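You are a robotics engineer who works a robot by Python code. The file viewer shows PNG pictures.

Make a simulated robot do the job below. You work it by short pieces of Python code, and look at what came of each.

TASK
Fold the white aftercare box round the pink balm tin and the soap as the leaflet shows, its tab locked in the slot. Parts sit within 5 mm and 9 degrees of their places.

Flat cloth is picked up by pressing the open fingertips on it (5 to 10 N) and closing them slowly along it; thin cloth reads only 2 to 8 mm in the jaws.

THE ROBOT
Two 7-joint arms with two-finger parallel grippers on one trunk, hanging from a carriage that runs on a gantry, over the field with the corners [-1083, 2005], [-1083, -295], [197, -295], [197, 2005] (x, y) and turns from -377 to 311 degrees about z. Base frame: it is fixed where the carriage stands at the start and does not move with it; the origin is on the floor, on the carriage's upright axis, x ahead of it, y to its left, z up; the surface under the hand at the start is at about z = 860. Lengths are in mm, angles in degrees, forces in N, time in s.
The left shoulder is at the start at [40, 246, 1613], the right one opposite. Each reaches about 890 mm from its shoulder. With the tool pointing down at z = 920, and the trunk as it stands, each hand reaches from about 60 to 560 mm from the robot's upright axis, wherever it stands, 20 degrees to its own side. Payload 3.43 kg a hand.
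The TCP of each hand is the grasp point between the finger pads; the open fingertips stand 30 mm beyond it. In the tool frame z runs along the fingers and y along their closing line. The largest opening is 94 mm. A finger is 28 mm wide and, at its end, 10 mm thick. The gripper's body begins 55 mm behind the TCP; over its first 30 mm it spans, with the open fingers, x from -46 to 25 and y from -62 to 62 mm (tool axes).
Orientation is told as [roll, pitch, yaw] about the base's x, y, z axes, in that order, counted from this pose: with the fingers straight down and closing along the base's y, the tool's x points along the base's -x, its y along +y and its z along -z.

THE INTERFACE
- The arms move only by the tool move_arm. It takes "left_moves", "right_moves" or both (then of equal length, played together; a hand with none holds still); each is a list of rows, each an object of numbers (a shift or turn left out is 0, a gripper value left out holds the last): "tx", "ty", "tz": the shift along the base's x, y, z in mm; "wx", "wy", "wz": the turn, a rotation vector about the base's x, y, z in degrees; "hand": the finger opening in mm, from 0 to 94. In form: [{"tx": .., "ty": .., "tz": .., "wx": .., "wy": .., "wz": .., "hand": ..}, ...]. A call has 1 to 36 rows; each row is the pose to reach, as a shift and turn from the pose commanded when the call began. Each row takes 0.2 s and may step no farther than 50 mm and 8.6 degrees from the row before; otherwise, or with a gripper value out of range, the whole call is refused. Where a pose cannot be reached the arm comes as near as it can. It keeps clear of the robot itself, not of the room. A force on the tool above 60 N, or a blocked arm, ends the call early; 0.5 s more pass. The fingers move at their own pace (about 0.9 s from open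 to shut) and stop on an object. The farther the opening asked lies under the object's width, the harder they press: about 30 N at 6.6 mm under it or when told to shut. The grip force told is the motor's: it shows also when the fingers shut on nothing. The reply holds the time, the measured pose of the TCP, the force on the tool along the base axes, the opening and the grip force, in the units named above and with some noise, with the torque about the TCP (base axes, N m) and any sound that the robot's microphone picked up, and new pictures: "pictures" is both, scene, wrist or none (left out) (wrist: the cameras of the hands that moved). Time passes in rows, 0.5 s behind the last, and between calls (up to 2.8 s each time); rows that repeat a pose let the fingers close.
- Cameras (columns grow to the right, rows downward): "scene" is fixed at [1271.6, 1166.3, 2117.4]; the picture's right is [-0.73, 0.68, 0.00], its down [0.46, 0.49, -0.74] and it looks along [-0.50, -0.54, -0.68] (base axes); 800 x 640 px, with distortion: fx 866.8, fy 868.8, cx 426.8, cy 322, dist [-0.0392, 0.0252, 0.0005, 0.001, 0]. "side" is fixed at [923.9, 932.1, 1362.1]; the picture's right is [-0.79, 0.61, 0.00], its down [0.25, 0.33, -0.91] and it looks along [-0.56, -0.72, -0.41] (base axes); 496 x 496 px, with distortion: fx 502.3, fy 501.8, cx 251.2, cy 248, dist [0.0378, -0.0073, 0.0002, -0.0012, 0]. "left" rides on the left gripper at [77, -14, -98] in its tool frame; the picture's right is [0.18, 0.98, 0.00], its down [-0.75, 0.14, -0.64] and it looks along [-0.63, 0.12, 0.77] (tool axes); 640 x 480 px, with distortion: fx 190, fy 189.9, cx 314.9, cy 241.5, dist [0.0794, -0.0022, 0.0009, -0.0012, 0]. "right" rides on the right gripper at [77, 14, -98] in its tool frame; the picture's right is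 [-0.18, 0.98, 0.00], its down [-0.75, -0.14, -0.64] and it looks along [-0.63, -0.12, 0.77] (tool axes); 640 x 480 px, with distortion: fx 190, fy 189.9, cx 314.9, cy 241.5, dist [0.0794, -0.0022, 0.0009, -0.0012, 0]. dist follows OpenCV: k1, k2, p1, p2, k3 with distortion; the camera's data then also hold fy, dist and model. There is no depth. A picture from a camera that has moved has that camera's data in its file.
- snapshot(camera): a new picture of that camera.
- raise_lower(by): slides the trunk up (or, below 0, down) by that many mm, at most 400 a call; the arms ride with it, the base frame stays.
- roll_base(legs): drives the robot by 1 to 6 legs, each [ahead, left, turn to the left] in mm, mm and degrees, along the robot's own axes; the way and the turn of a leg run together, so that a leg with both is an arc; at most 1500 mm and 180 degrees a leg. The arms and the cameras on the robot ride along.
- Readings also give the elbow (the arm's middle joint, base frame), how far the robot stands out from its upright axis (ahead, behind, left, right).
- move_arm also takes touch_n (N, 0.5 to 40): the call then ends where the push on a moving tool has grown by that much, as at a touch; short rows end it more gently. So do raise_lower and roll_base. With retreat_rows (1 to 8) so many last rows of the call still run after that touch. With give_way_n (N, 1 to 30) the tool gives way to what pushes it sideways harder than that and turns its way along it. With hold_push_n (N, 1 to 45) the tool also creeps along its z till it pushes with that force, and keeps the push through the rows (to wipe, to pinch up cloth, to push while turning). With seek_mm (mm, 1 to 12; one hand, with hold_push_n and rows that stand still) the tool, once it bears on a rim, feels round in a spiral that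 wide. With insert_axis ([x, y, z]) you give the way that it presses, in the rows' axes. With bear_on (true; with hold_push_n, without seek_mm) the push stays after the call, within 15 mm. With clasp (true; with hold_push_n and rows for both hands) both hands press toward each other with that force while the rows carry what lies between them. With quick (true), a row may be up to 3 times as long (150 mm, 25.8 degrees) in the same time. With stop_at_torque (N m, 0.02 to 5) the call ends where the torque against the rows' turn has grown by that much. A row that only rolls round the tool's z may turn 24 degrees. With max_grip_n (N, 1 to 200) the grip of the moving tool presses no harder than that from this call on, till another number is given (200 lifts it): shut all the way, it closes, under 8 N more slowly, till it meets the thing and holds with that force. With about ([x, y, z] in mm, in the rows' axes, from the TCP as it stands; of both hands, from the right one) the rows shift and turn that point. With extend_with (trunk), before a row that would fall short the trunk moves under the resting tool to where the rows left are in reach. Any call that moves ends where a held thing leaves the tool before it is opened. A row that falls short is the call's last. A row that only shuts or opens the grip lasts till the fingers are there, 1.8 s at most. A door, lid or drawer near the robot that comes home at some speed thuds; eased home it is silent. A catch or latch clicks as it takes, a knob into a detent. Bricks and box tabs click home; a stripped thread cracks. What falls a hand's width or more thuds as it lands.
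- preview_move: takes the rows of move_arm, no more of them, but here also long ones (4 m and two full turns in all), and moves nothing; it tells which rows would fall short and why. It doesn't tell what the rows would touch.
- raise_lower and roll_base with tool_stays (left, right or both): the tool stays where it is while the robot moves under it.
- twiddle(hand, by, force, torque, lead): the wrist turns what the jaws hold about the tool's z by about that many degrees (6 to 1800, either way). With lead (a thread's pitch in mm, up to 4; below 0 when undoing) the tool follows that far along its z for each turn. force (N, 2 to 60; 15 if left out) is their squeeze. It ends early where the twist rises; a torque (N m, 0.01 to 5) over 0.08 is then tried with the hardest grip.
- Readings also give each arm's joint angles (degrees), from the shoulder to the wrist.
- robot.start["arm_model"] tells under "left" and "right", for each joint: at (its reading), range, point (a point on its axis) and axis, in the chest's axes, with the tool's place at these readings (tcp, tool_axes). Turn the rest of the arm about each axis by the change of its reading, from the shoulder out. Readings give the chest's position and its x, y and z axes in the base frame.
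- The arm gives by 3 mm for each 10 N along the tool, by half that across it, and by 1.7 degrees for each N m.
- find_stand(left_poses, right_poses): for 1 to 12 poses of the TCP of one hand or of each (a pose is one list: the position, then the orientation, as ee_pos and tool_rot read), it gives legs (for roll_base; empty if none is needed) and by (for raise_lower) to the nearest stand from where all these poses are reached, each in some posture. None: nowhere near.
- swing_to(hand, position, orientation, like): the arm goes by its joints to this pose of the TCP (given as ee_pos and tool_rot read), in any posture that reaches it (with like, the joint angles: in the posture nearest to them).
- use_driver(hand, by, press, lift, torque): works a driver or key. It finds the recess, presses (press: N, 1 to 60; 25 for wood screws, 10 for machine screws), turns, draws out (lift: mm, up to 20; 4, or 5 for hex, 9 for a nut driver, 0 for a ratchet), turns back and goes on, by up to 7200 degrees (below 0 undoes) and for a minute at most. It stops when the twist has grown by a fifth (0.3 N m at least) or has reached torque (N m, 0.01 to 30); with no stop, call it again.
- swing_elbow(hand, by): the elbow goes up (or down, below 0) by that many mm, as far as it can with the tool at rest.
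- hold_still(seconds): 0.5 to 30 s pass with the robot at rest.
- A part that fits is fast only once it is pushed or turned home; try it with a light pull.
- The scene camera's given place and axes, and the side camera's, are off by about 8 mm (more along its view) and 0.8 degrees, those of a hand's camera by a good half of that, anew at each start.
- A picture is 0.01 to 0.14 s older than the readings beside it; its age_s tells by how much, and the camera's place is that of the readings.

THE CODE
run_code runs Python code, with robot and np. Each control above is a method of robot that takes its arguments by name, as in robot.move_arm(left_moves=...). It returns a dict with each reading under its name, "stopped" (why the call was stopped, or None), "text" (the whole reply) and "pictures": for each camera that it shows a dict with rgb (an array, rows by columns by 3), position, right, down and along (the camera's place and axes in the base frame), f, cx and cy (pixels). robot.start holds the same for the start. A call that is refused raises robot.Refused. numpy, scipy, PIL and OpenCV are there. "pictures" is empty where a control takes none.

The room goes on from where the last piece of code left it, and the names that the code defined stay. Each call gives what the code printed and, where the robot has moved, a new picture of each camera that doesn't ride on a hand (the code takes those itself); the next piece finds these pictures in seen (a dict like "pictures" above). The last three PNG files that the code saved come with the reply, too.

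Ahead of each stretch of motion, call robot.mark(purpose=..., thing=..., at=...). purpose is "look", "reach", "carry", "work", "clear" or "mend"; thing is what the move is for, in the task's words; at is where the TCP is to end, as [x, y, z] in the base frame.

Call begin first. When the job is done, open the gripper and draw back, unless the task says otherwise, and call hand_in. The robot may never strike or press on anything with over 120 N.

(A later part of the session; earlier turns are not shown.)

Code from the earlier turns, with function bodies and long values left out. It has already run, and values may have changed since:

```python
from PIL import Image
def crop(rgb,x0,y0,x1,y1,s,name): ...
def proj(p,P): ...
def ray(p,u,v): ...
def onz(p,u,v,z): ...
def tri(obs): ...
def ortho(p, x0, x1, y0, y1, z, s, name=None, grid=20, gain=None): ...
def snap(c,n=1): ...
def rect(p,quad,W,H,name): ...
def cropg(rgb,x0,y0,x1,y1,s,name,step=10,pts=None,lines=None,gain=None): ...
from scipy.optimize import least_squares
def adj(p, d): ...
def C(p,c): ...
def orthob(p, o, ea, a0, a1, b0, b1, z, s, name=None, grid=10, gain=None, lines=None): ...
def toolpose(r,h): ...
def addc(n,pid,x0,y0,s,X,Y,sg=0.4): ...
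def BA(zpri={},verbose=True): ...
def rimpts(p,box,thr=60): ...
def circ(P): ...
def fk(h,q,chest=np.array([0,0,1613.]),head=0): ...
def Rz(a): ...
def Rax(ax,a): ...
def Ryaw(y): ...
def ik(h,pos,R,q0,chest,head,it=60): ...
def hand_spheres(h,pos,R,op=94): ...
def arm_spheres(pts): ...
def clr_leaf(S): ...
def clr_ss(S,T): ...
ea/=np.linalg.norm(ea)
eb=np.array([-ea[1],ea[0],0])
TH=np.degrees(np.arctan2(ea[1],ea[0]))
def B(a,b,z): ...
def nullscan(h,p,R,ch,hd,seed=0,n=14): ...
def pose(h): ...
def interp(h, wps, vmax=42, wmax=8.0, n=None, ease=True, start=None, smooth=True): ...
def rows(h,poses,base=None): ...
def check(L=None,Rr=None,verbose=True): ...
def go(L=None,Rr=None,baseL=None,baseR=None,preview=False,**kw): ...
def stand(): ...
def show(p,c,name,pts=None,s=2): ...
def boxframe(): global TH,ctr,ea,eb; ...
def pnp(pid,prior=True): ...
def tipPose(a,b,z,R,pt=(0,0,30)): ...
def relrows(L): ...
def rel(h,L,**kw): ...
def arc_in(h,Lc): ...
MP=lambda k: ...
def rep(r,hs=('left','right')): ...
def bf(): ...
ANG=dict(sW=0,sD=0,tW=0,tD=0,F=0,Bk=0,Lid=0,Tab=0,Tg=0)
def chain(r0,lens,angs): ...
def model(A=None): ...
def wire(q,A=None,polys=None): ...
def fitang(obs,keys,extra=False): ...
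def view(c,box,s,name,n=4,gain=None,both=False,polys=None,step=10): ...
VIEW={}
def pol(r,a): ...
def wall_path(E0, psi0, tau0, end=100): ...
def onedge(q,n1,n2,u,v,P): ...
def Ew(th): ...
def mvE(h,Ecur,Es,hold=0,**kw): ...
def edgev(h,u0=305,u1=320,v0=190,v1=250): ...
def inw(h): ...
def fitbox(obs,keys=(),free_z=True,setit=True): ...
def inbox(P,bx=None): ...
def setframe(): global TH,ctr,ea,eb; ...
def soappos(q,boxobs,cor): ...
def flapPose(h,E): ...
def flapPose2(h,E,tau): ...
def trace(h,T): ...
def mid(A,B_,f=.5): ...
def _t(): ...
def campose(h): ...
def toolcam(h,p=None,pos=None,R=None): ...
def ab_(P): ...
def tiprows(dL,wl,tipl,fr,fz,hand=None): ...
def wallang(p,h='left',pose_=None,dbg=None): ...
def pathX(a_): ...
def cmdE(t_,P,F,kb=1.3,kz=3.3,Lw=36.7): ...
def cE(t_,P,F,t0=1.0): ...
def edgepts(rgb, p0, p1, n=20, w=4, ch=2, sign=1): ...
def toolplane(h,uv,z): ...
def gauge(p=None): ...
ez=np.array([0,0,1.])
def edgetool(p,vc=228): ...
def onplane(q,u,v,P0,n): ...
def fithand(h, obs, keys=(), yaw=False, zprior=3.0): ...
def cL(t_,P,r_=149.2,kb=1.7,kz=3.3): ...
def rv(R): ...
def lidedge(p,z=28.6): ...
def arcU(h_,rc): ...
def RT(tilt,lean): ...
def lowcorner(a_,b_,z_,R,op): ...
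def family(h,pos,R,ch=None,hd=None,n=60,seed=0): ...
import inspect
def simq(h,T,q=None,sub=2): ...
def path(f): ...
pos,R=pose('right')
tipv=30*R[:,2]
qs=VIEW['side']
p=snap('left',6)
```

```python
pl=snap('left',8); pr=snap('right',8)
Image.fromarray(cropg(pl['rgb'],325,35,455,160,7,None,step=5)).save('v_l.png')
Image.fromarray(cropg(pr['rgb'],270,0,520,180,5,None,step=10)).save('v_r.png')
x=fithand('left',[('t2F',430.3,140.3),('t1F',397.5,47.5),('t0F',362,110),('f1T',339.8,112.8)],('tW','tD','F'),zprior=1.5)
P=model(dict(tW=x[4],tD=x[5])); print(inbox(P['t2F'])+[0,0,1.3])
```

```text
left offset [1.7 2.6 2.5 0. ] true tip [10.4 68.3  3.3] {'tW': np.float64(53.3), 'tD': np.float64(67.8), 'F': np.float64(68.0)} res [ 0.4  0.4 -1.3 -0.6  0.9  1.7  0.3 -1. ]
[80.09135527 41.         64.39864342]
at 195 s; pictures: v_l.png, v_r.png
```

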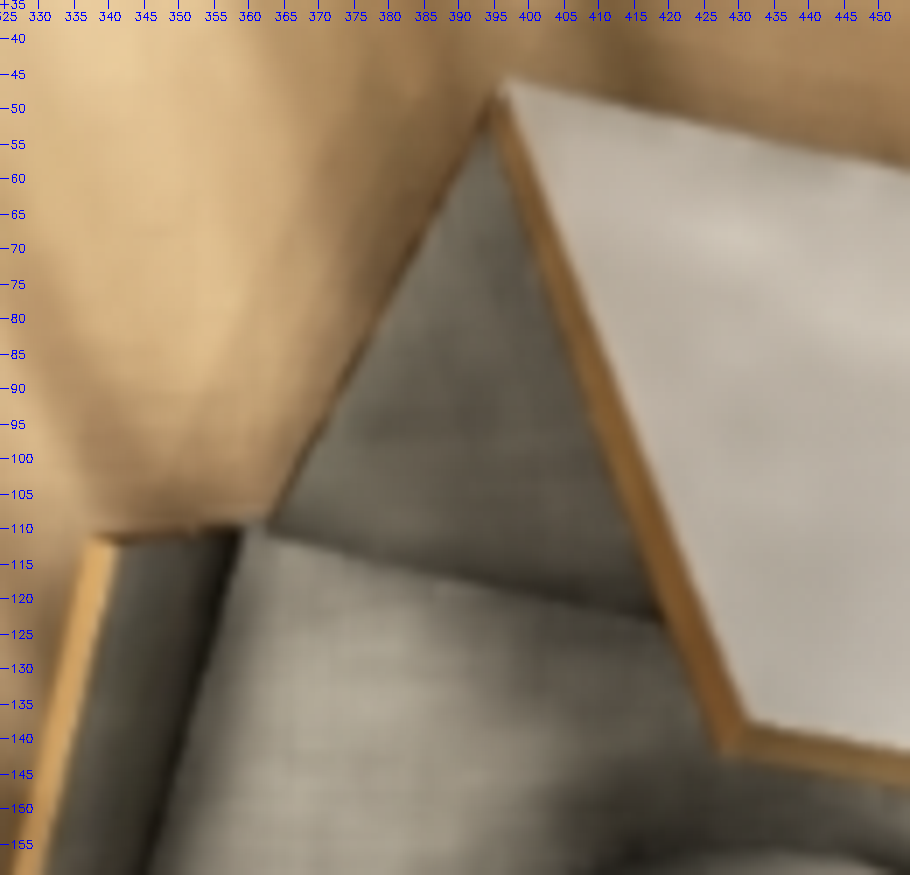

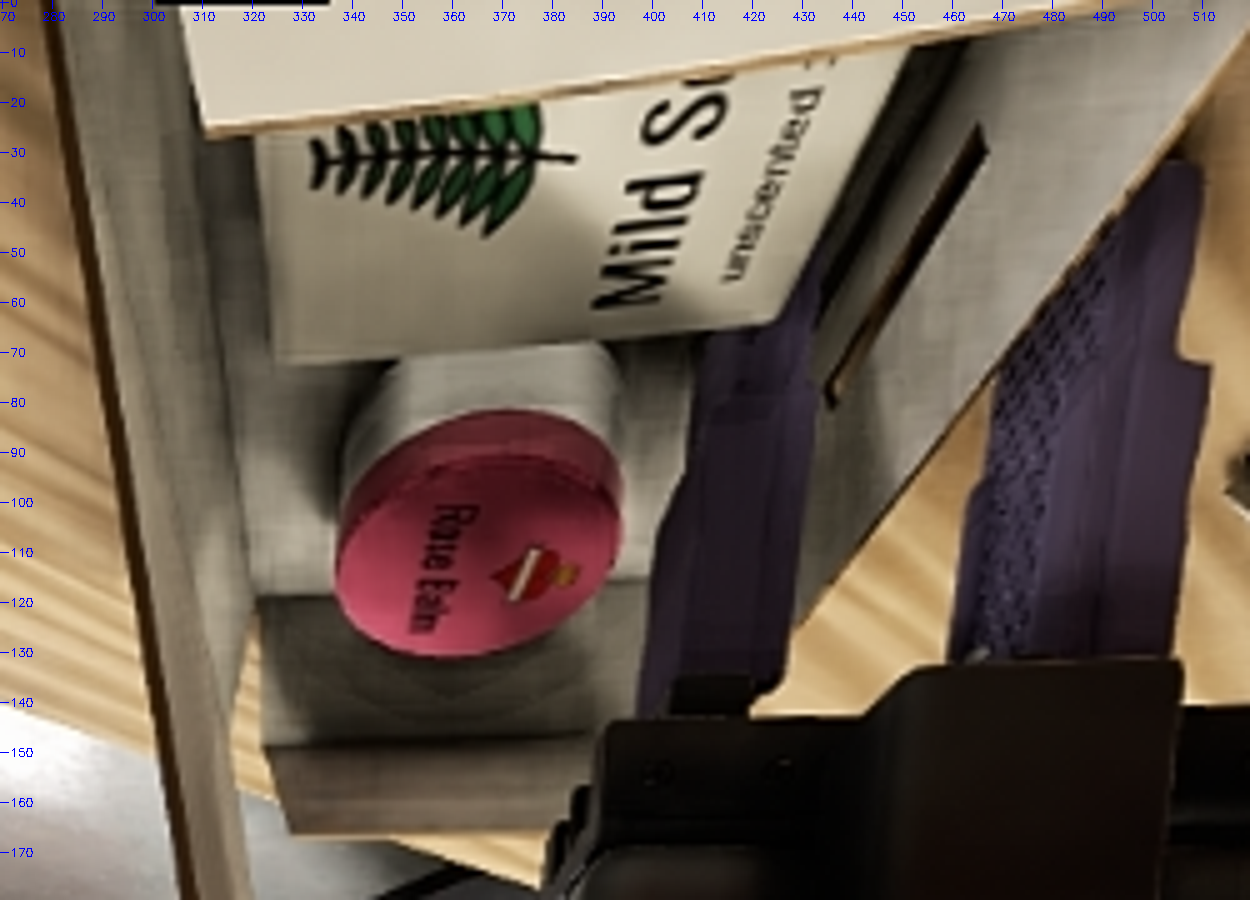

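```python
qs,qc=VIEW['side'],VIEW['scene']
O={'side':[('t2B',173.4,260.8),('t2F',212.2,264.4),('t1B',165.2,279.8),('t1F',215.7,285.6),('s2B',199.7,230.3),('s1B',198.3,240.3),('b2T',172.3,221.5)],
 'scene':[('t2B',363.6,329.7),('t2F',403.5,333.5),('t1B',356.6,348.5),('t1F',408.3,353.5),('s2B',378.8,278.4),('s1B',376,285.8)],
 'right':[('s2B',310.7,26.5),('t0B',320.7,118.8),('t1B',321.8,149),('t2B',327.3,166.3),('slhiS',466,27.5),('slhiT',436.5,80.5),('b2S',310.5,201)],
 'left':[('t2F',429.3,140.3),('t1F',395.5,47.5),('t0F',362,110),('f1T',339,111.5)]}
keys=['sW','sD','tW','tD','F','Bk','Lid']
def jf(x):
    P=model(dict(zip(keys,x[:7]))); res=[]
    for i,c in enumerate(O):
        d=x[7+3*i:10+3*i]
        if c in('left','right'):
            pos,R=pose(c); q=toolcam(c,None,pos+d[0]*ea+d[1]*eb+d[2]*ez,R); sg=2.5; w=0.9
        else: q=dict(VIEW[c]); q['position']=q['position']+d[0]*ea+d[1]*eb+d[2]*ez; sg=0.7; w=0.5
        res+=[(proj(q,P[n])-[u,v])/w for n,u,v in O[c]]+[d/sg]
    return np.concatenate(res)
s=least_squares(jf,np.r_[[ANG[k] for k in keys],np.zeros(12)]); print(dict(zip(keys,s.x[:7].round(1))),s.x[7:].round(1)); print(s.fun.round(1))
print(np.sqrt(np.diag(np.linalg.inv(s.jac.T@s.jac)))[:7].round(1))
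ANG.update(dict(zip(keys,s.x[:7]))); P=model()
for n in('t2B','s2B','t1B','s1B'): print(n,(inbox(P[n])+[0,0,1.3]).round(1))
```

```text
{'sW': np.float64(54.8), 'sD': np.float64(64.4), 'tW': np.float64(53.2), 'tD': np.float64(68.0), 'F': np.float64(68.0), 'Bk': np.float64(97.1), 'Lid': np.float64(-0.0)} [-0.8  0.7  1.1 -0.9  0.3  0.9 -1.9  2.9  2.   1.8  2.2  2.7]
[ 0.3 -0.6  1.1  0.4  0.  -0.3  0.8 -0.4 -1.  -0.6 -1.2 -0.2  1.4 -1.
 -1.1  1.   1.6  0.8 -0.4  0.6 -0.5  1.1 -0.7  0.2 -0.9 -0.8  1.1 -1.2
 -1.3 -1.4  0.4  1.3 -1.9 -0.1  1.5 -0.3  0.6 -0.   1.2  0.2  2.2  1.4
  0.1  1.5 -0.7 -1.6 -0.7  1.2  0.8  0.  -0.2 -0.5 -1.   0.2  1.8  0.2
  0.2  0.7  0.9  1.1]
[8.000000e-01 1.900000e+00 5.000000e-01 9.000000e-01 8.000000e-01
 1.400978e+05 1.886904e+05]
t2B [ 80.2 -41.   64.3]
s2B [-80.6 -41.   65.6]
t1B [100.9 -53.   30.1]
s1B [-100.   -53.    30.7]
at 195 s; pictures: none, as the robot has not moved
```

```python
ANG.update(Bk=82,Lid=19.5)
def RL(lean,tilt=0): return Rax(ea,-lean)@Rax(eb,tilt)@Ryaw(TH-180)
def about(h,piv,ang,dz=0,base=None):
    p,R=base or pose(h); Q=Rax(ea,ang); return (piv+Q@(p-piv)+dz*ez,Q@R)
piv=B(0,-56.8,-1.2)
Rr=[about('right',piv,13.5*f,-0.3*f) for f in(.15,.5,.85,1.)]
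pL,RLn=pose('left'); baseL=(pL+1.3*ea-2*eb-9.5*ez,RLn)
PT=(13.5,-6,30)
R15=RL(15)
W=[(pL+22*ez,RLn,None),(pL+47*ez+2*eb-4*ea,RLn,3),(tipPose(-45,76,48,RL(7),PT),RL(7),3),(tipPose(-105,70,40,RL(14),PT),RL(14),3),(tipPose(-112,52,28,R15,PT),R15,3),(tipPose(-108,40,20,R15,PT),R15,3)]
L=[baseL+(None,)]*3+interp('left',W,vmax=30,start=baseL)
for x in L: print((inbox(x[0]+x[1]@np.array(PT))+[0,0,1.3]).round(1),x[2])
check(L,Rr); trace('left',L[-3:]); trace('right',Rr)
R2=Rr[-1]
for a_ in(-108,-85,-66):
    check([(tipPose(a_,40,25,R15,PT),R15,3)],[R2])
```

```text
[23.5 69.5 -8.4] None
[23.5 69.5 -8.4] None
[23.5 69.5 -8.4] None
[23.3 70.5  7.3] None
[20.8 72.3 38.6] 3.0
[ 9.2 74.4 48.2] 3.0
[-23.   76.   48.1] 3.0
[-55.   76.2  47.7] 3.0
[-87.3  77.4  44.5] 3.0
[-107.6   65.8   37.8] 3.0
[-111.7   48.3   25.3] 3.0
[-108.   40.   20.] 3.0
rows 12 clear leafL/leafR/arms [ 31. 203.  33.] ikerr 0.1 margin 22 q {'left': [0.0, 26.0, -74.0, 85.0, -12.0, -44.0, -85.0], 'right': [-22.0, 23.0, -63.0, 97.0, 50.0, -21.0, 16.0]}
[0, 31, -74, 91, -13, -46, -84] 0.0 [  28.  329. 1315.]
[0, 28, -75, 87, -11, -44, -85] 0.0 [  38.  315. 1307.]
[1, 26, -75, 85, -12, -44, -85] 0.0 [  46.  308. 1303.]
[-21, 12, -66, 90, 62, -20, 1] 0.0 [ 274. -321. 1301.]
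[-22, 16, -65, 94, 57, -21, 6] 0.0 [ 288. -343. 1306.]
[-22, 21, -64, 97, 52, -21, 13] 0.0 [ 302. -364. 1312.]
[-22, 23, -63, 97, 50, -21, 16] 0.0 [ 308. -373. 1315.]
rows 1 clear leafL/leafR/arms [ 57. 243.  31.] ikerr 0.0 margin 34 q {'left': [1.0, 27.0, -75.0, 86.0, -12.0, -45.0, -84.0], 'right': [-22.0, 23.0, -63.0, 97.0, 50.0, -21.0, 16.0]}
rows 1 clear leafL/leafR/arms [ 45. 243.  30.] ikerr 0.0 margin 34 q {'left': [2.0, 26.0, -72.0, 85.0, -16.0, -44.0, -84.0], 'right': [-22.0, 23.0, -63.0, 97.0, 50.0, -21.0, 16.0]}
rows 1 clear leafL/leafR/arms [ 36. 243.  33.] ikerr 0.1 margin 34 q {'left': [3.0, 26.0, -70.0, 84.0, -19.0, -44.0, -83.0], 'right': [-22.0, 23.0, -63.0, 97.0, 50.0, -21.0, 16.0]}
at 195 s; pictures: none, as the robot has not moved
```

```python
L2=[x if i>4 else (x[0],x[1],None) for i,x in enumerate(L)]
robot.mark(purpose='reach',thing='soap-side wall of the aftercare box',at=[float(v) for v in L2[-1][0]])
r=go(L2,Rr,baseL=baseL)
ANG.update(Bk=68.5,Lid=19.5)
view('side',(130,150,280,310),6,'v_side.png',n=6)
pl=snap('left',6); q=toolcam('left',pl); Image.fromarray(cropg(pl['rgb'],160,0,560,300,3,None,step=20,lines=wire(q,None,None))).save('v_l.png')
```

```text
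t 197.7 stopped: None
 left: pos[284.1  67.9 911.5] rot[13.9, 0.0, -140.8] tip_abz[-124.2   39.9   22.4] F_abz[ 0.01 -0.14  0.9 ] T[0.02, 0.01, 0.03] open 4.0 grip 0.0 q[0, 27, -74, 86, -11, -45, -85]
 right: pos[ 419.3   20.  1025.5] rot[3.6, -48.1, 36.2] tip_abz[-27.  -74.5 145.5] F_abz[ 0.29 -0.75  2.5 ] T[-0.01, -0.05, -0.03] open 1.2 grip 30.2 q[-22, 22, -63, 97, 49, -20, 16]
["left joints allow a turn about the tool's z of: [160.0, -160.0]", "right joints allow a turn about the tool's z of: [180.0, -210.0]"]
at 198 s; pictures: scene, side, v_side.png, v_l.png
```

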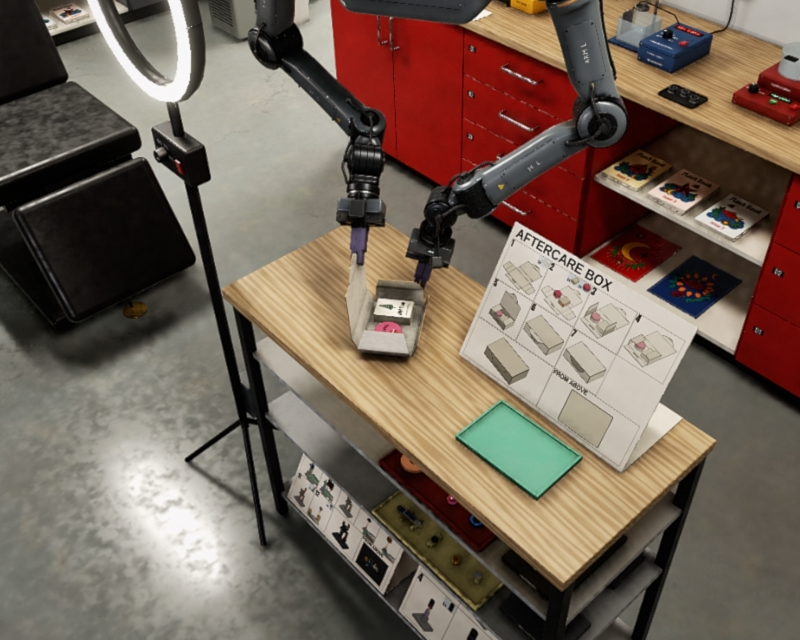

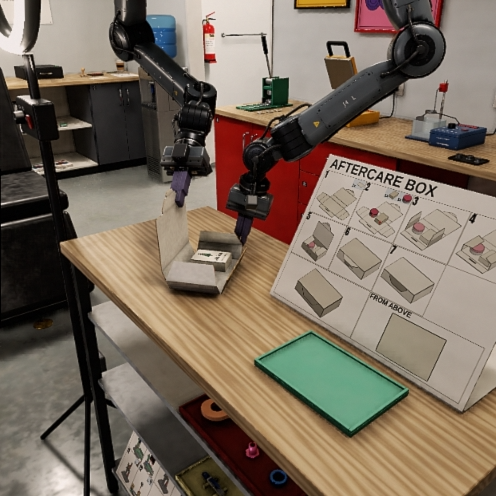

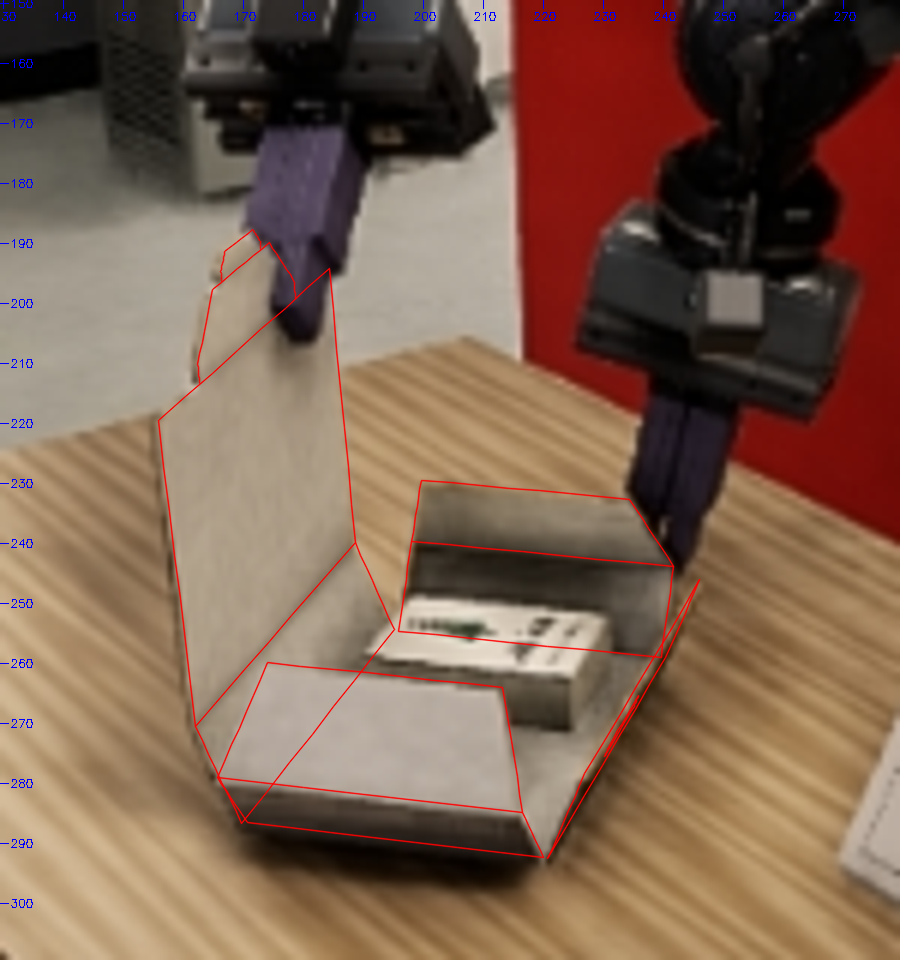

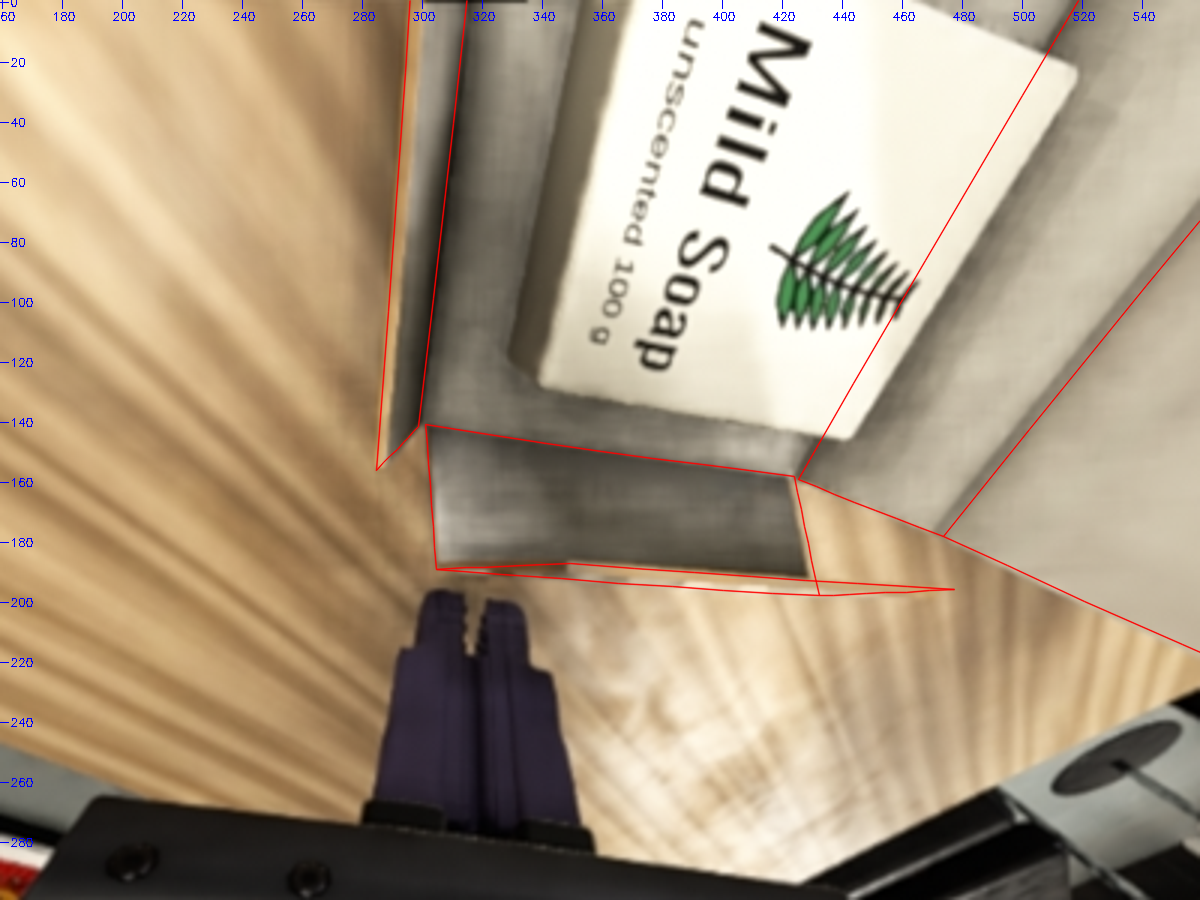

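```python
x=fithand('left',[('s0F',301.3,140.7),('s0B',423.3,158),('s1F',304.5,188.5),('f1S',287.0,154.8),('b1S',472.5,178.5),('s2F',348.3,187)],('sW','sD','F'),zprior=2.5)
Image.fromarray(cropg(pl['rgb'],275,130,495,215,5,None,step=10)).save('v_l.png')
```

```text
left offset [ 0.1  0.3  1.3 -0. ] true tip [-124.1   40.1   23.7] {'sW': np.float64(54.0), 'sD': np.float64(64.8), 'F': np.float64(69.4)} res [ 0.1 -0.4  0.1 -0.3  0.1  0.1 -0.3  1.2  0.  -1.1  0.   0. ]
at 198 s; pictures: v_l.png
```

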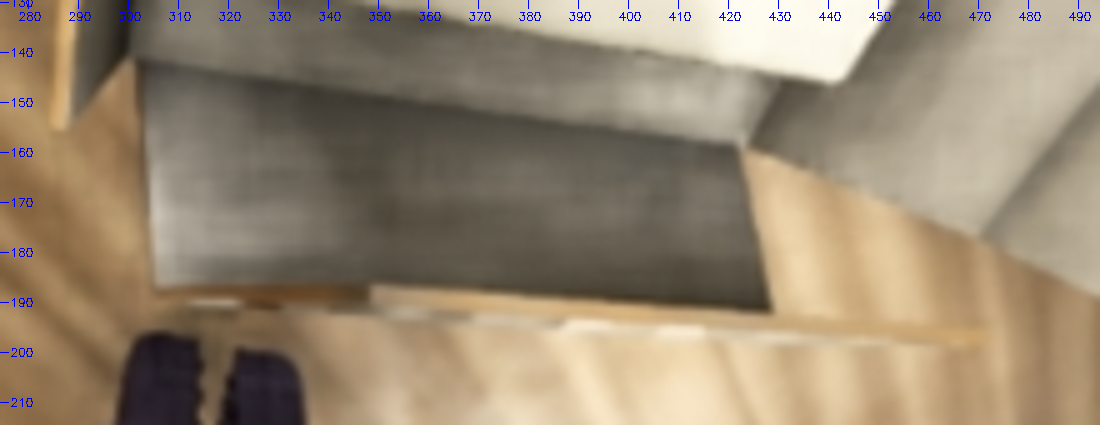

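```python
path=[(7,-5,-1),(12,-6,-0.5),(18,-6,3.8),(25,-6,5.8),(32.5,-6,5.9),(39.4,-6,5.0),(43.7,-6,3.4),(45.7,-6,2.6)]
pos,R=pose('left'); robot.mark(purpose='work',thing='soap-side wall of the aftercare box',at=[float(v) for v in pos+45.7*ea-6*eb+2.6*ez])
r=rel('left',path)
ANG.update(sW=119,sD=65)
view('side',(150,200,270,310),7,'v_side.png',n=6)
pl=snap('left',6); q=toolcam('left',pl); Image.fromarray(cropg(pl['rgb'],240,40,560,260,4,None,step=10,lines=wire(q,None,None))).save('v_l.png')
```

```text
t 199.6 stopped: None
 left: pos[323.5  91.  914.9] rot[13.9, -0.1, -140.8] tip_abz[-79.1  33.   25.8] F_abz[-3.86 -0.47  1.9 ] T[-0.03, 0.03, 0.01] open 3.3 grip 0.1 q[3, 25, -70, 84, -19, -45, -83]
 right: pos[ 419.2   20.  1025.4] rot[3.6, -48.1, 36.2] tip_abz[-27.1 -74.5 145.4] F_abz[ 0.88 -0.97  3.6 ] T[-0.05, -0.06, -0.06] open 1.2 grip 30.3 q[-22, 22, -63, 97, 49, -20, 16]
at 200 s; pictures: scene, side, v_side.png, v_l.png
```

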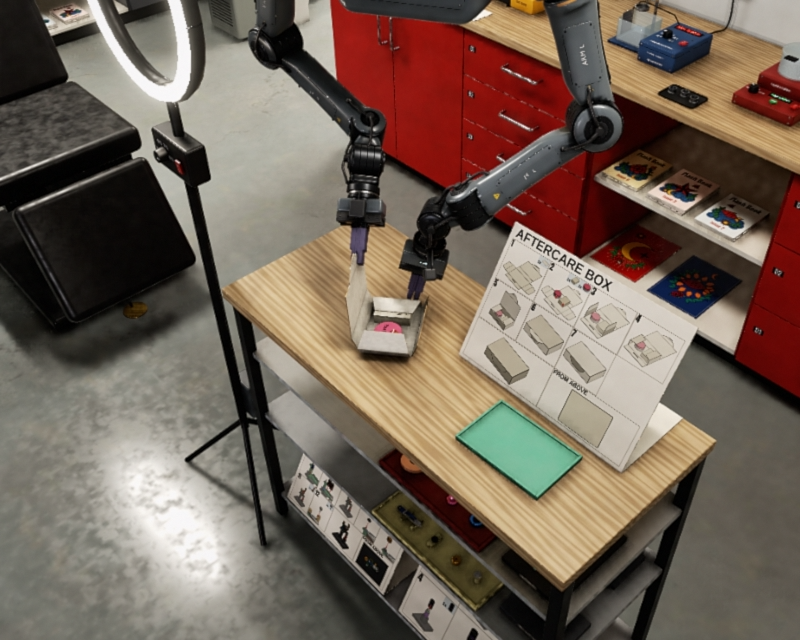

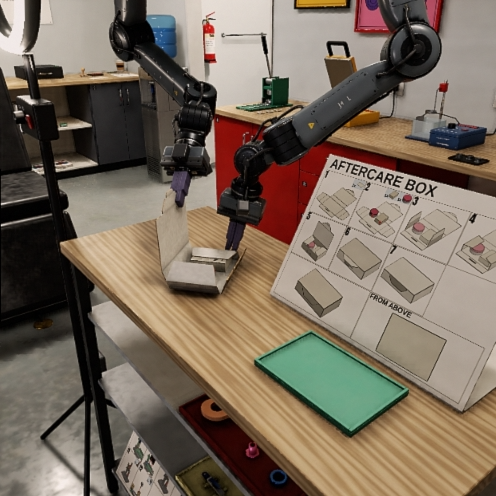

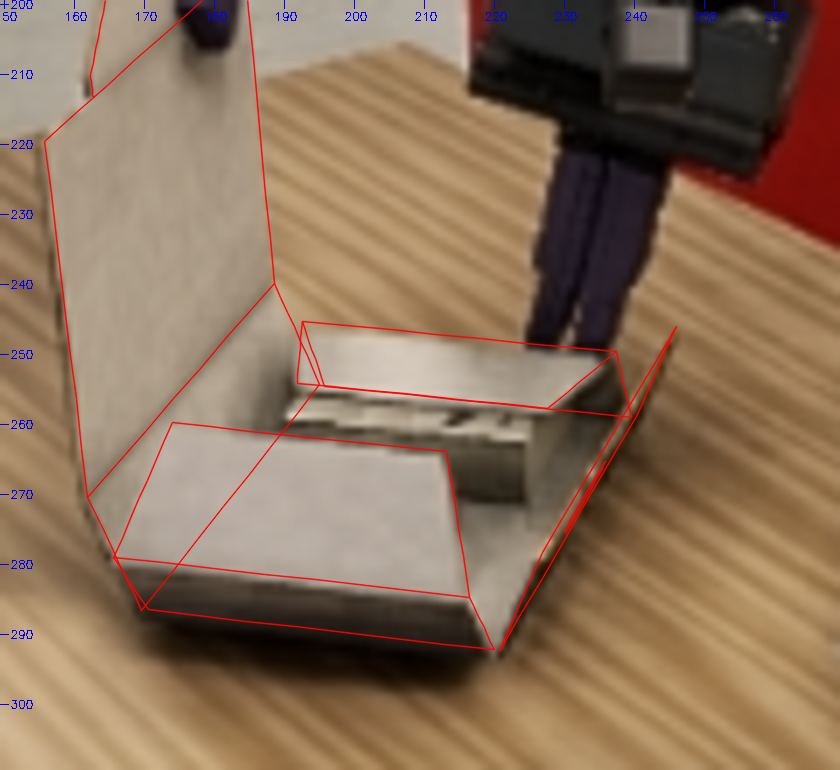

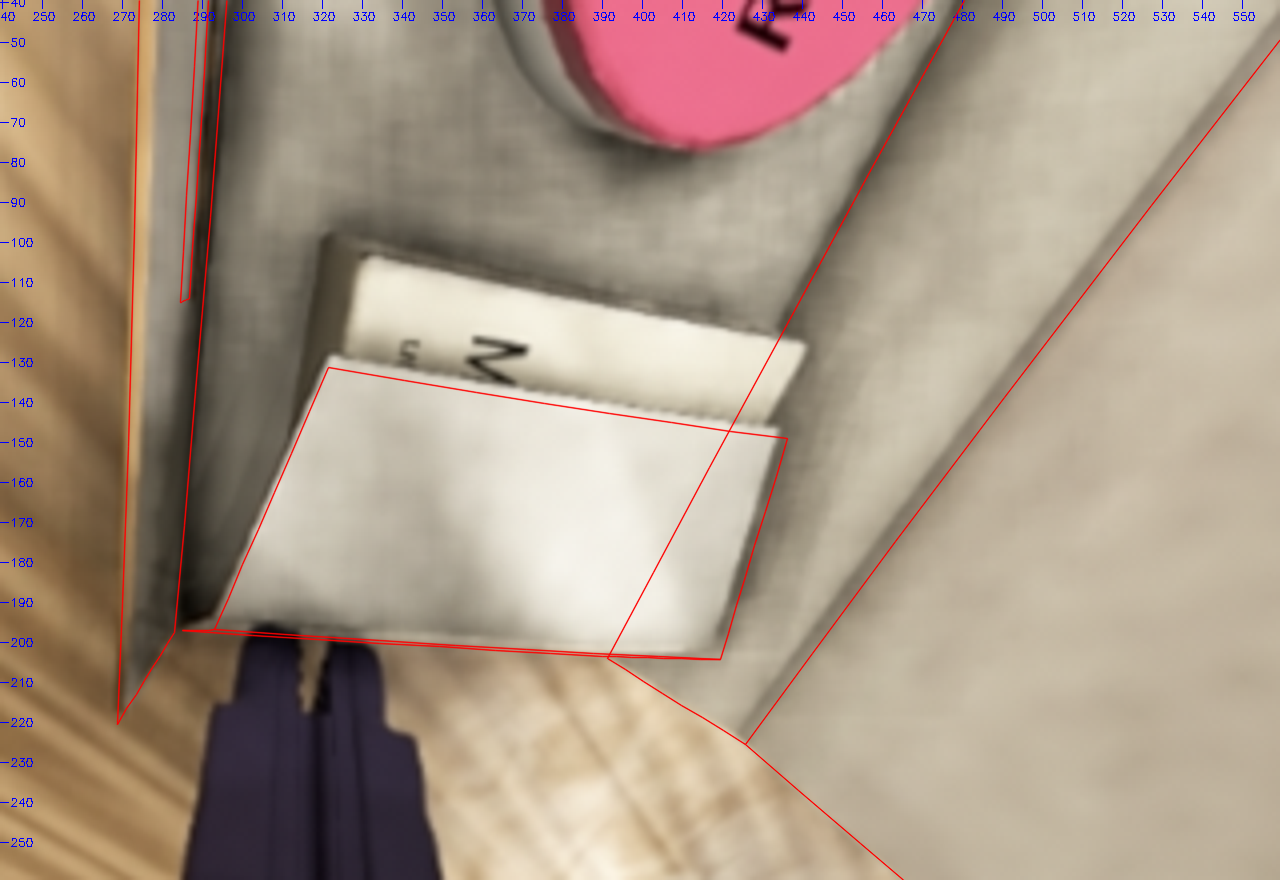

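```python
x=fithand('left',[('s0F',284.2,196),('s2F',321.5,128.2),('s2B',433.8,146.5),('f1S',269.7,219),('b1S',425.5,224.3),('b0S',391,203.5)],('sW','F'),zprior=2.5)
pos,R=pose('left'); q=toolcam('left',None,pos+x[0]*ea+x[1]*eb+x[2]*ez,R)
print([inbox(onz(q,u,v,860+23.8)).round(1) for u,v in((330.5,103),(440.8,125.2))])
baseL=(pos+1.0*ea-0.5*ez,R)
back=[(-3,0,1.2),(-8,0,2.6),(-14,0,3.3),(-20.7,0,3.2),(-27.7,0,1.6),(-34,1,4)]
L=[(baseL[0]+d[0]*ea+d[1]*eb+d[2]*ez,R,None) for d in back]
PN=(-13.5,0,30); R0L=RL(0)
W=[(tipPose(-101,47,62,R15,PT),R15,None),(tipPose(-70,48,82,R15,PT),R15,None),(tipPose(20,40,84,RL(9),PN),RL(9),None),(tipPose(92,24,80,RL(2),PN),RL(2),None),(tipPose(110,20,55,R0L,PN),R0L,None),(tipPose(108,20,21,R0L,PN),R0L,None)]
L+=interp('left',W,vmax=38,start=L[-1][:2])
for x_ in L: print((inbox(x_[0]+30*x_[1][:,2])+[0,0,1.3]).round(1))
check(L,None); trace('left',L[-4:])
for i in range(6,len(L)): check([L[i]],None)
```

```text
left offset [-0.1  0.3  1.5 -0. ] true tip [-79.2  33.2  27.3] {'sW': np.float64(120.5), 'F': np.float64(68.8)} res [ 0.9 -0.  -0.6 -0.   0.6 -0.1 -0.1  0.3 -0.6  0.1 -0.2 -0.2]
[array([-9.9, 36.8, 22.5]), array([-10. , -41. ,  22.5])]
[-81.1  33.   26.5]
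[-86.1  33.   27.9]
[-92.1  33.   28.6]
[-98.8  33.   28.5]
[-105.8   33.    26.9]
[-112.1   34.    29.3]
[-115.9   38.7   49.7]
[-103.2   42.4   76.2]
[-69.6  42.7  83.8]
[-35.8  43.6  84. ]
[-0.6 43.2 84.1]
[33.7 40.  84. ]
[68.8 33.  83.1]
[100.8  25.   80.6]
[123.1  20.   58.2]
[123.   20.   33.7]
[121.5  20.   21. ]
rows 17 clear leafL/leafR/arms [ 39. 243.  17.] ikerr 0.1 margin 28 q {'left': [25.0, 5.0, -60.0, 47.0, -39.0, -49.0, -84.0], 'right': [-22.0, 22.0, -63.0, 97.0, 49.0, -20.0, 16.0]}
[18, 13, -51, 70, -51, -59, -75] 0.0 [ 178.  302. 1307.]
[23, 9, -54, 58, -46, -57, -80] 0.1 [ 212.  292. 1315.]
[24, 7, -57, 52, -41, -53, -83] 0.1 [ 223.  284. 1317.]
[24, 5, -58, 48, -38, -50, -85] 0.0 [ 229.  278. 1317.]
rows 1 clear leafL/leafR/arms [ 59. 243.  21.] ikerr 0.1 margin 35 q {'left': [0.0, 29.0, -73.0, 92.0, -15.0, -48.0, -83.0], 'right': [-22.0, 22.0, -63.0, 97.0, 49.0, -20.0, 16.0]}
rows 1 clear leafL/leafR/arms [ 60. 243.  17.] ikerr 0.0 margin 35 q {'left': [-0.0, 32.0, -70.0, 97.0, -20.0, -51.0, -81.0], 'right': [-22.0, 22.0, -63.0, 97.0, 49.0, -20.0, 16.0]}
rows 1 clear leafL/leafR/arms [ 51. 243.  21.] ikerr 0.0 margin 35 q {'left': [2.0, 31.0, -65.0, 97.0, -28.0, -52.0, -77.0], 'right': [-22.0, 22.0, -63.0, 97.0, 49.0, -20.0, 16.0]}
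rows 1 clear leafL/leafR/arms [ 47. 243.  38.] ikerr 0.0 margin 35 q {'left': [4.0, 28.0, -61.0, 94.0, -35.0, -53.0, -75.0], 'right': [-22.0, 22.0, -63.0, 97.0, 49.0, -20.0, 16.0]}
rows 1 clear leafL/leafR/arms [ 49. 243.  61.] ikerr 0.0 margin 35 q {'left': [7.0, 25.0, -57.0, 90.0, -41.0, -54.0, -74.0], 'right': [-22.0, 22.0, -63.0, 97.0, 49.0, -20.0, 16.0]}
rows 1 clear leafL/leafR/arms [ 58. 243.  70.] ikerr 0.0 margin 35 q {'left': [10.0, 22.0, -55.0, 85.0, -46.0, -54.0, -73.0], 'right': [-22.0, 22.0, -63.0, 97.0, 49.0, -20.0, 16.0]}
rows 1 clear leafL/leafR/arms [ 72. 243.  84.] ikerr 0.0 margin 34 q {'left': [14.0, 17.0, -52.0, 78.0, -50.0, -57.0, -74.0], 'right': [-22.0, 22.0, -63.0, 97.0, 49.0, -20.0, 16.0]}
rows 1 clear leafL/leafR/arms [ 90. 243. 103.] ikerr 0.0 margin 33 q {'left': [18.0, 13.0, -51.0, 70.0, -51.0, -59.0, -75.0], 'right': [-22.0, 22.0, -63.0, 97.0, 49.0, -20.0, 16.0]}
rows 1 clear leafL/leafR/arms [103. 243. 114.] ikerr 0.0 margin 32 q {'left': [23.0, 9.0, -54.0, 58.0, -46.0, -57.0, -80.0], 'right': [-22.0, 22.0, -63.0, 97.0, 49.0, -20.0, 16.0]}
rows 1 clear leafL/leafR/arms [103. 243. 113.] ikerr 0.0 margin 30 q {'left': [24.0, 7.0, -57.0, 52.0, -41.0, -53.0, -83.0], 'right': [-22.0, 22.0, -63.0, 97.0, 49.0, -20.0, 16.0]}
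rows 1 clear leafL/leafR/arms [103. 243. 112.] ikerr 0.0 margin 28 q {'left': [24.0, 5.0, -58.0, 48.0, -38.0, -50.0, -85.0], 'right': [-22.0, 22.0, -63.0, 97.0, 49.0, -20.0, 16.0]}
at 200 s; pictures: none, as the robot has not moved
```

```python
L=L[:6]
W=[(tipPose(-101,52,62,R15,PT),R15,None),(tipPose(-70,54,82,R15,PT),R15,None),(tipPose(20,42,84,RL(9),PN),RL(9),None),(tipPose(92,24,80,RL(2),PN),RL(2),None),(tipPose(110,20,55,R0L,PN),R0L,None),(tipPose(108,20,20,R0L,PN),R0L,None)]
L+=interp('left',W,vmax=38,start=L[-1][:2]); check(L,None)
robot.mark(purpose='reach',thing='tin-side wall of the aftercare box',at=[float(v) for v in L[-1][0]])
r=go(L,None,baseL=baseL)
ANG.update(sW=68,sD=65)
view('side',(150,200,270,310),7,'v_side.png',n=6)
pl=snap('left',6); q=toolcam('left',pl); Image.fromarray(cropg(pl['rgb'],220,130,460,300,5,None,step=10,lines=wire(q,None,None))).save('v_l.png')
pr=snap('right',6); q=toolcam('right',pr); Image.fromarray(cropg(pr['rgb'],270,0,560,200,4,None,step=10,lines=wire(q,None,None))).save('v_r.png')
```

```text
rows 17 clear leafL/leafR/arms [ 39. 243.  23.] ikerr 0.1 margin 28 q {'left': [25.0, 5.0, -60.0, 47.0, -39.0, -49.0, -83.0], 'right': [-22.0, 22.0, -63.0, 97.0, 49.0, -20.0, 16.0]}
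t 203.4 stopped: None
 left: pos[491.1 201.3 909.9] rot[0.1, -0.1, -140.6] tip_abz[120.5  20.2  19.9] F_abz[ 0.09 -0.2   0.5 ] T[-0.02, -0.04, -0.03] open 3.7 grip 0.1 q[26, 6, -61, 47, -40, -48, -82]
["left joints allow a turn about the tool's z of: [160.0, -150.0]"]
at 203 s; pictures: scene, side, v_side.png, v_l.png, v_r.png
```

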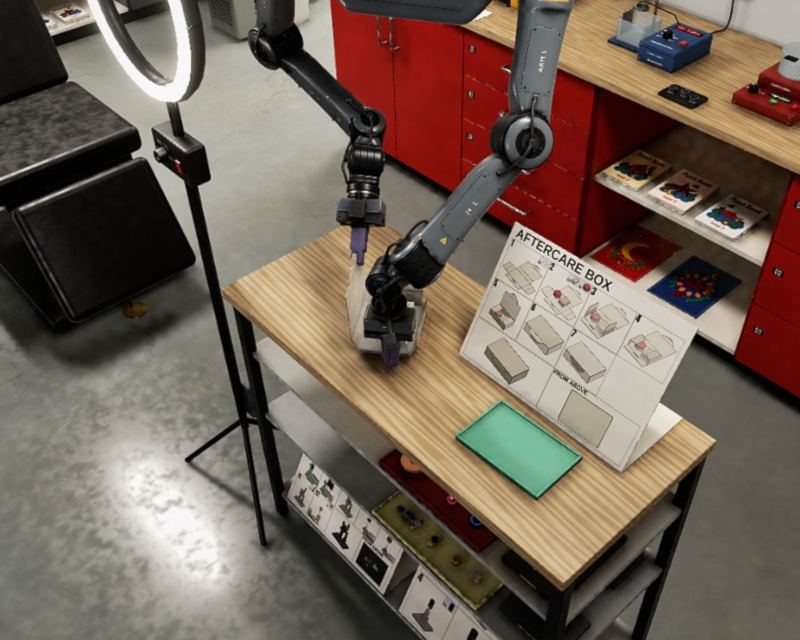

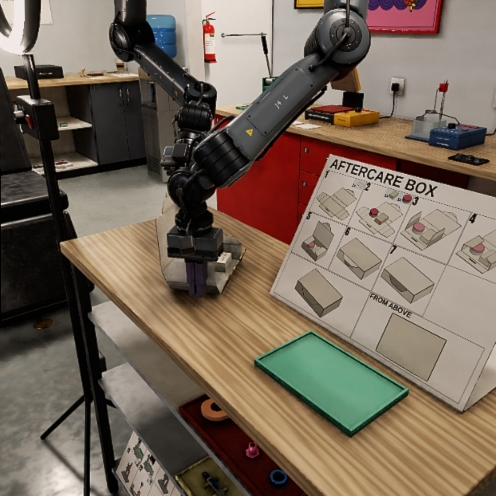

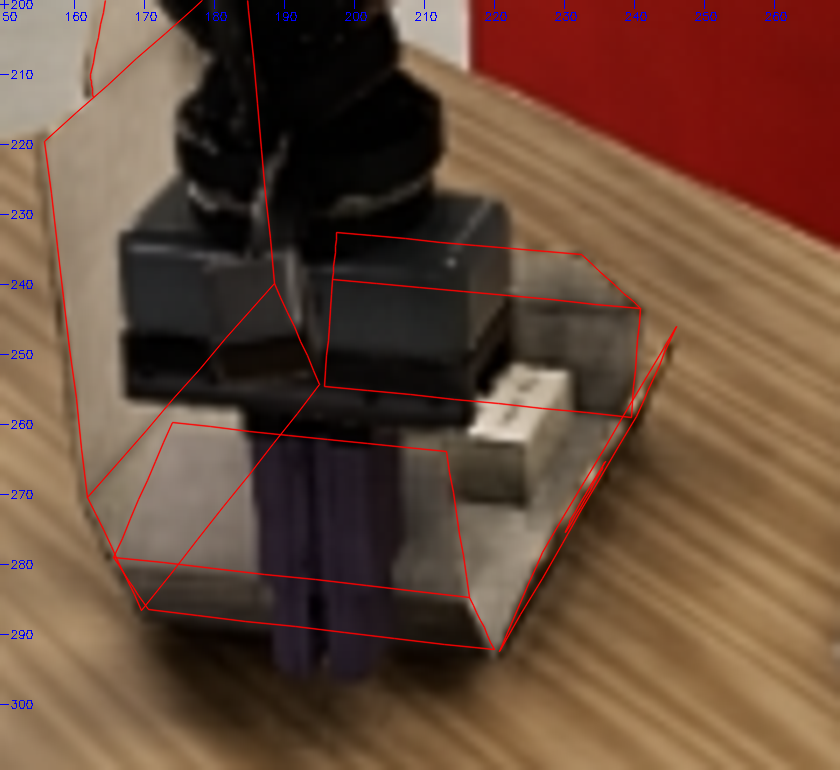

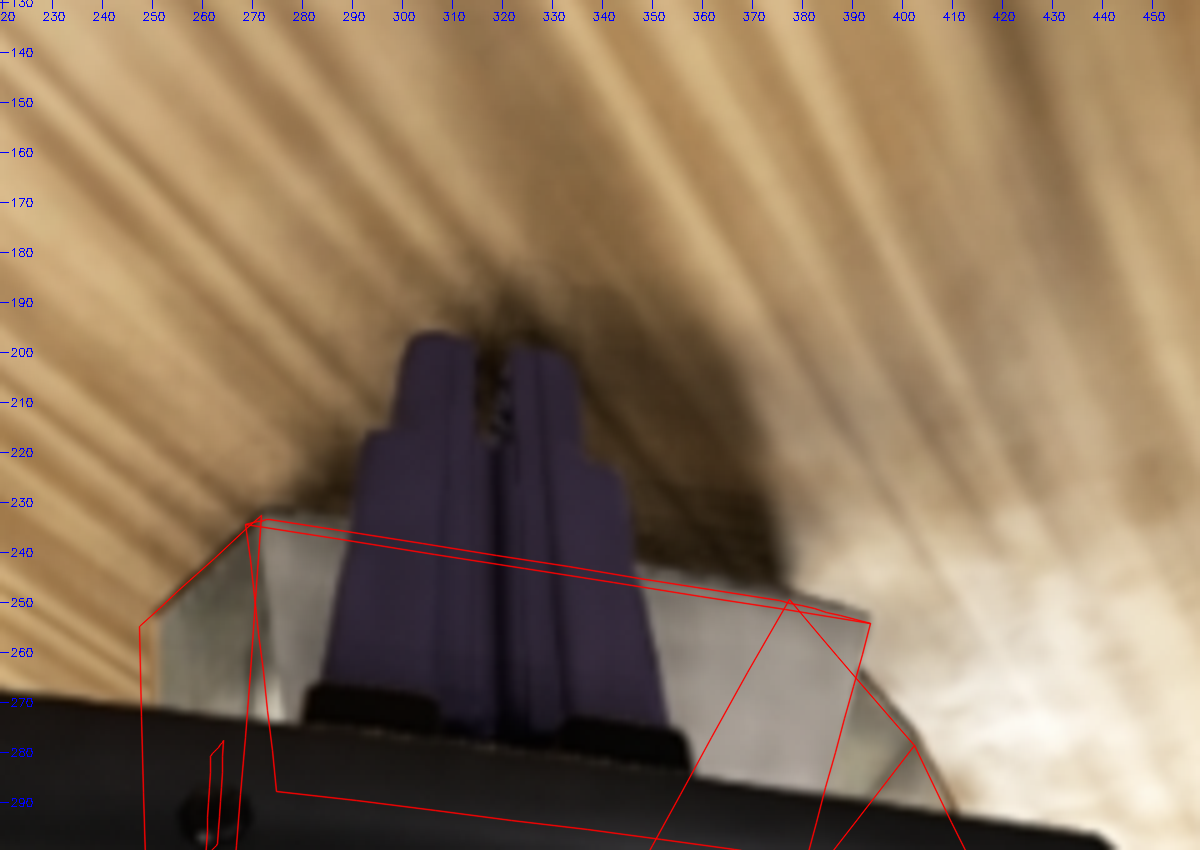

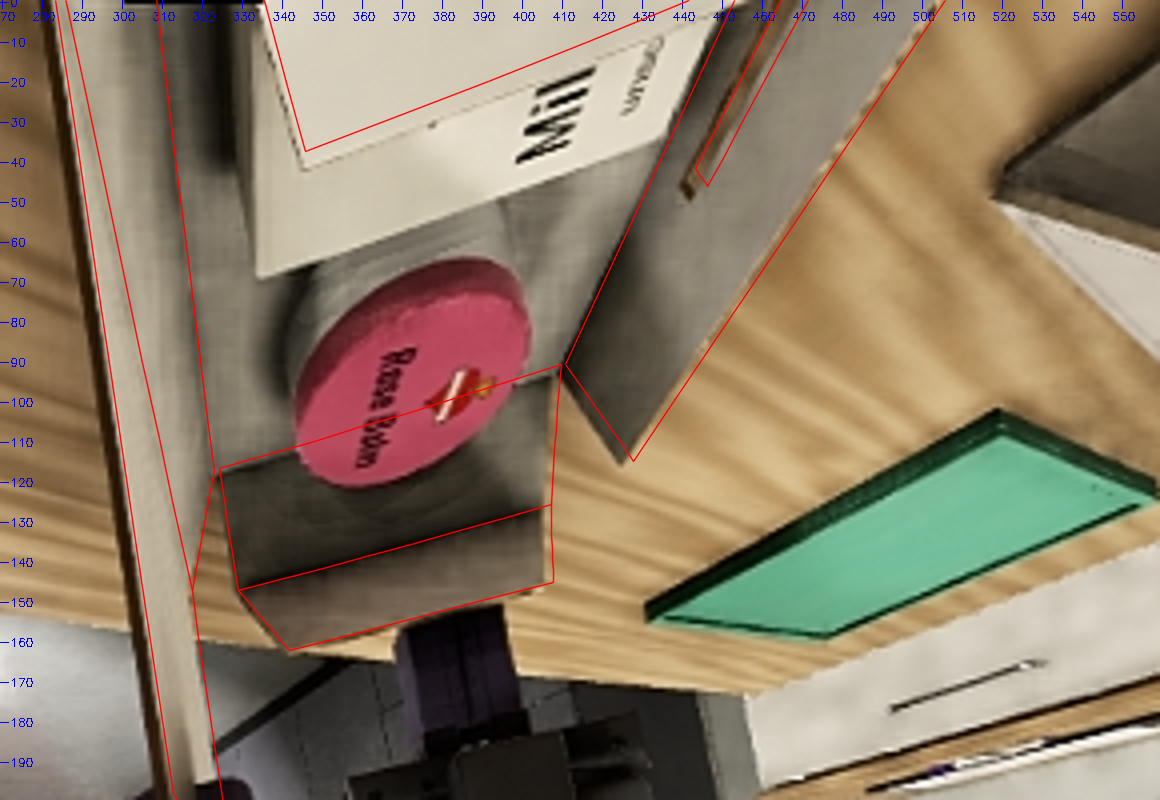

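```python
pos,R=pose('left')
arc=[(-4,0),(-8,.5),(-14,4.5),(-21,6.4),(-28,6.6),(-35,5.8),(-39.3,4.6),(-41.2,3.9),(-38.5,4.9),(-34,6.0),(-28,6.7),(-21,6.5),(-14,5.2),(-8,8)]
L=[(pos+d[0]*ea+d[1]*ez,R,None) for d in arc]
Rm=RL(-2)
W=[(tipPose(117,12,62,R0L),R0L,20),(tipPose(104,-25,140,R0L),R0L,20),(tipPose(62,-72,192,Rm),Rm,20),(tipPose(20,-95,196,Rm),Rm,20),(tipPose(-1,-99,188,Rm),Rm,20)]
L2=interp('left',W,vmax=40,start=L[-1][:2])
for x_ in L2: print((inbox(x_[0]+30*x_[1][:,2])+[0,0,1.3]).round(1))
check(L+L2,None); trace('left',L2)
check([(tipPose(-1,-78,163,Rm),Rm,20)],None); check([(tipPose(-1,-99,176,Rm),Rm,20)],None)
go(L+L2,None,preview=True)
```

```text
[115.7  15.9  47.3]
[117.1   5.5  81.4]
[112.5 -10.7 114.8]
[102.1 -27.3 144. ]
[ 85.3 -46.6 172.4]
[ 64.8 -69.  191.1]
[ 35.8 -88.6 195.4]
[ 10.8 -97.5 193.9]
[ -1. -99. 188.]
rows 23 clear leafL/leafR/arms [ 82. 243.  24.] ikerr 0.1 margin 0 q {'left': [8.0, -12.0, -39.0, 75.0, -83.0, -95.0, -48.0], 'right': [-22.0, 22.0, -63.0, 97.0, 49.0, -20.0, 16.0]}
[24, 8, -59, 56, -45, -54, -77] 0.1 [ 220.  291. 1317.]
[23, 8, -55, 62, -52, -59, -72] 0.1 [ 216.  293. 1316.]
[22, 7, -50, 67, -60, -65, -67] 0.1 [ 217.  283. 1314.]
[21, 4, -45, 71, -69, -72, -61] 0.1 [ 219.  265. 1310.]
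[18, -3, -38, 72, -80, -82, -54] 0.0 [ 224.  228. 1306.]
[12, -10, -30, 73, -84, -94, -56] 0.0 [ 220.  178. 1303.]
[10, -13, -33, 74, -84, -97, -53] 0.1 [ 214.  157. 1302.]
[8, -13, -36, 76, -84, -97, -50] 0.0 [ 205.  149. 1300.]
[8, -12, -39, 75, -83, -95, -48] 0.0 [ 203.  155. 1299.]
rows 1 clear leafL/leafR/arms [126. 243.   6.] ikerr 0.1 margin 16 q {'left': [8.0, -4.0, -45.0, 79.0, -68.0, -88.0, -58.0], 'right': [-22.0, 22.0, -63.0, 97.0, 49.0, -20.0, 16.0]}
rows 1 clear leafL/leafR/arms [136. 243.  15.] ikerr 0.1 margin 15 q {'left': [8.0, -8.0, -44.0, 77.0, -69.0, -91.0, -58.0], 'right': [-22.0, 22.0, -63.0, 97.0, 49.0, -20.0, 16.0]}
every row is in reach
at 203 s; pictures: scene, side
```

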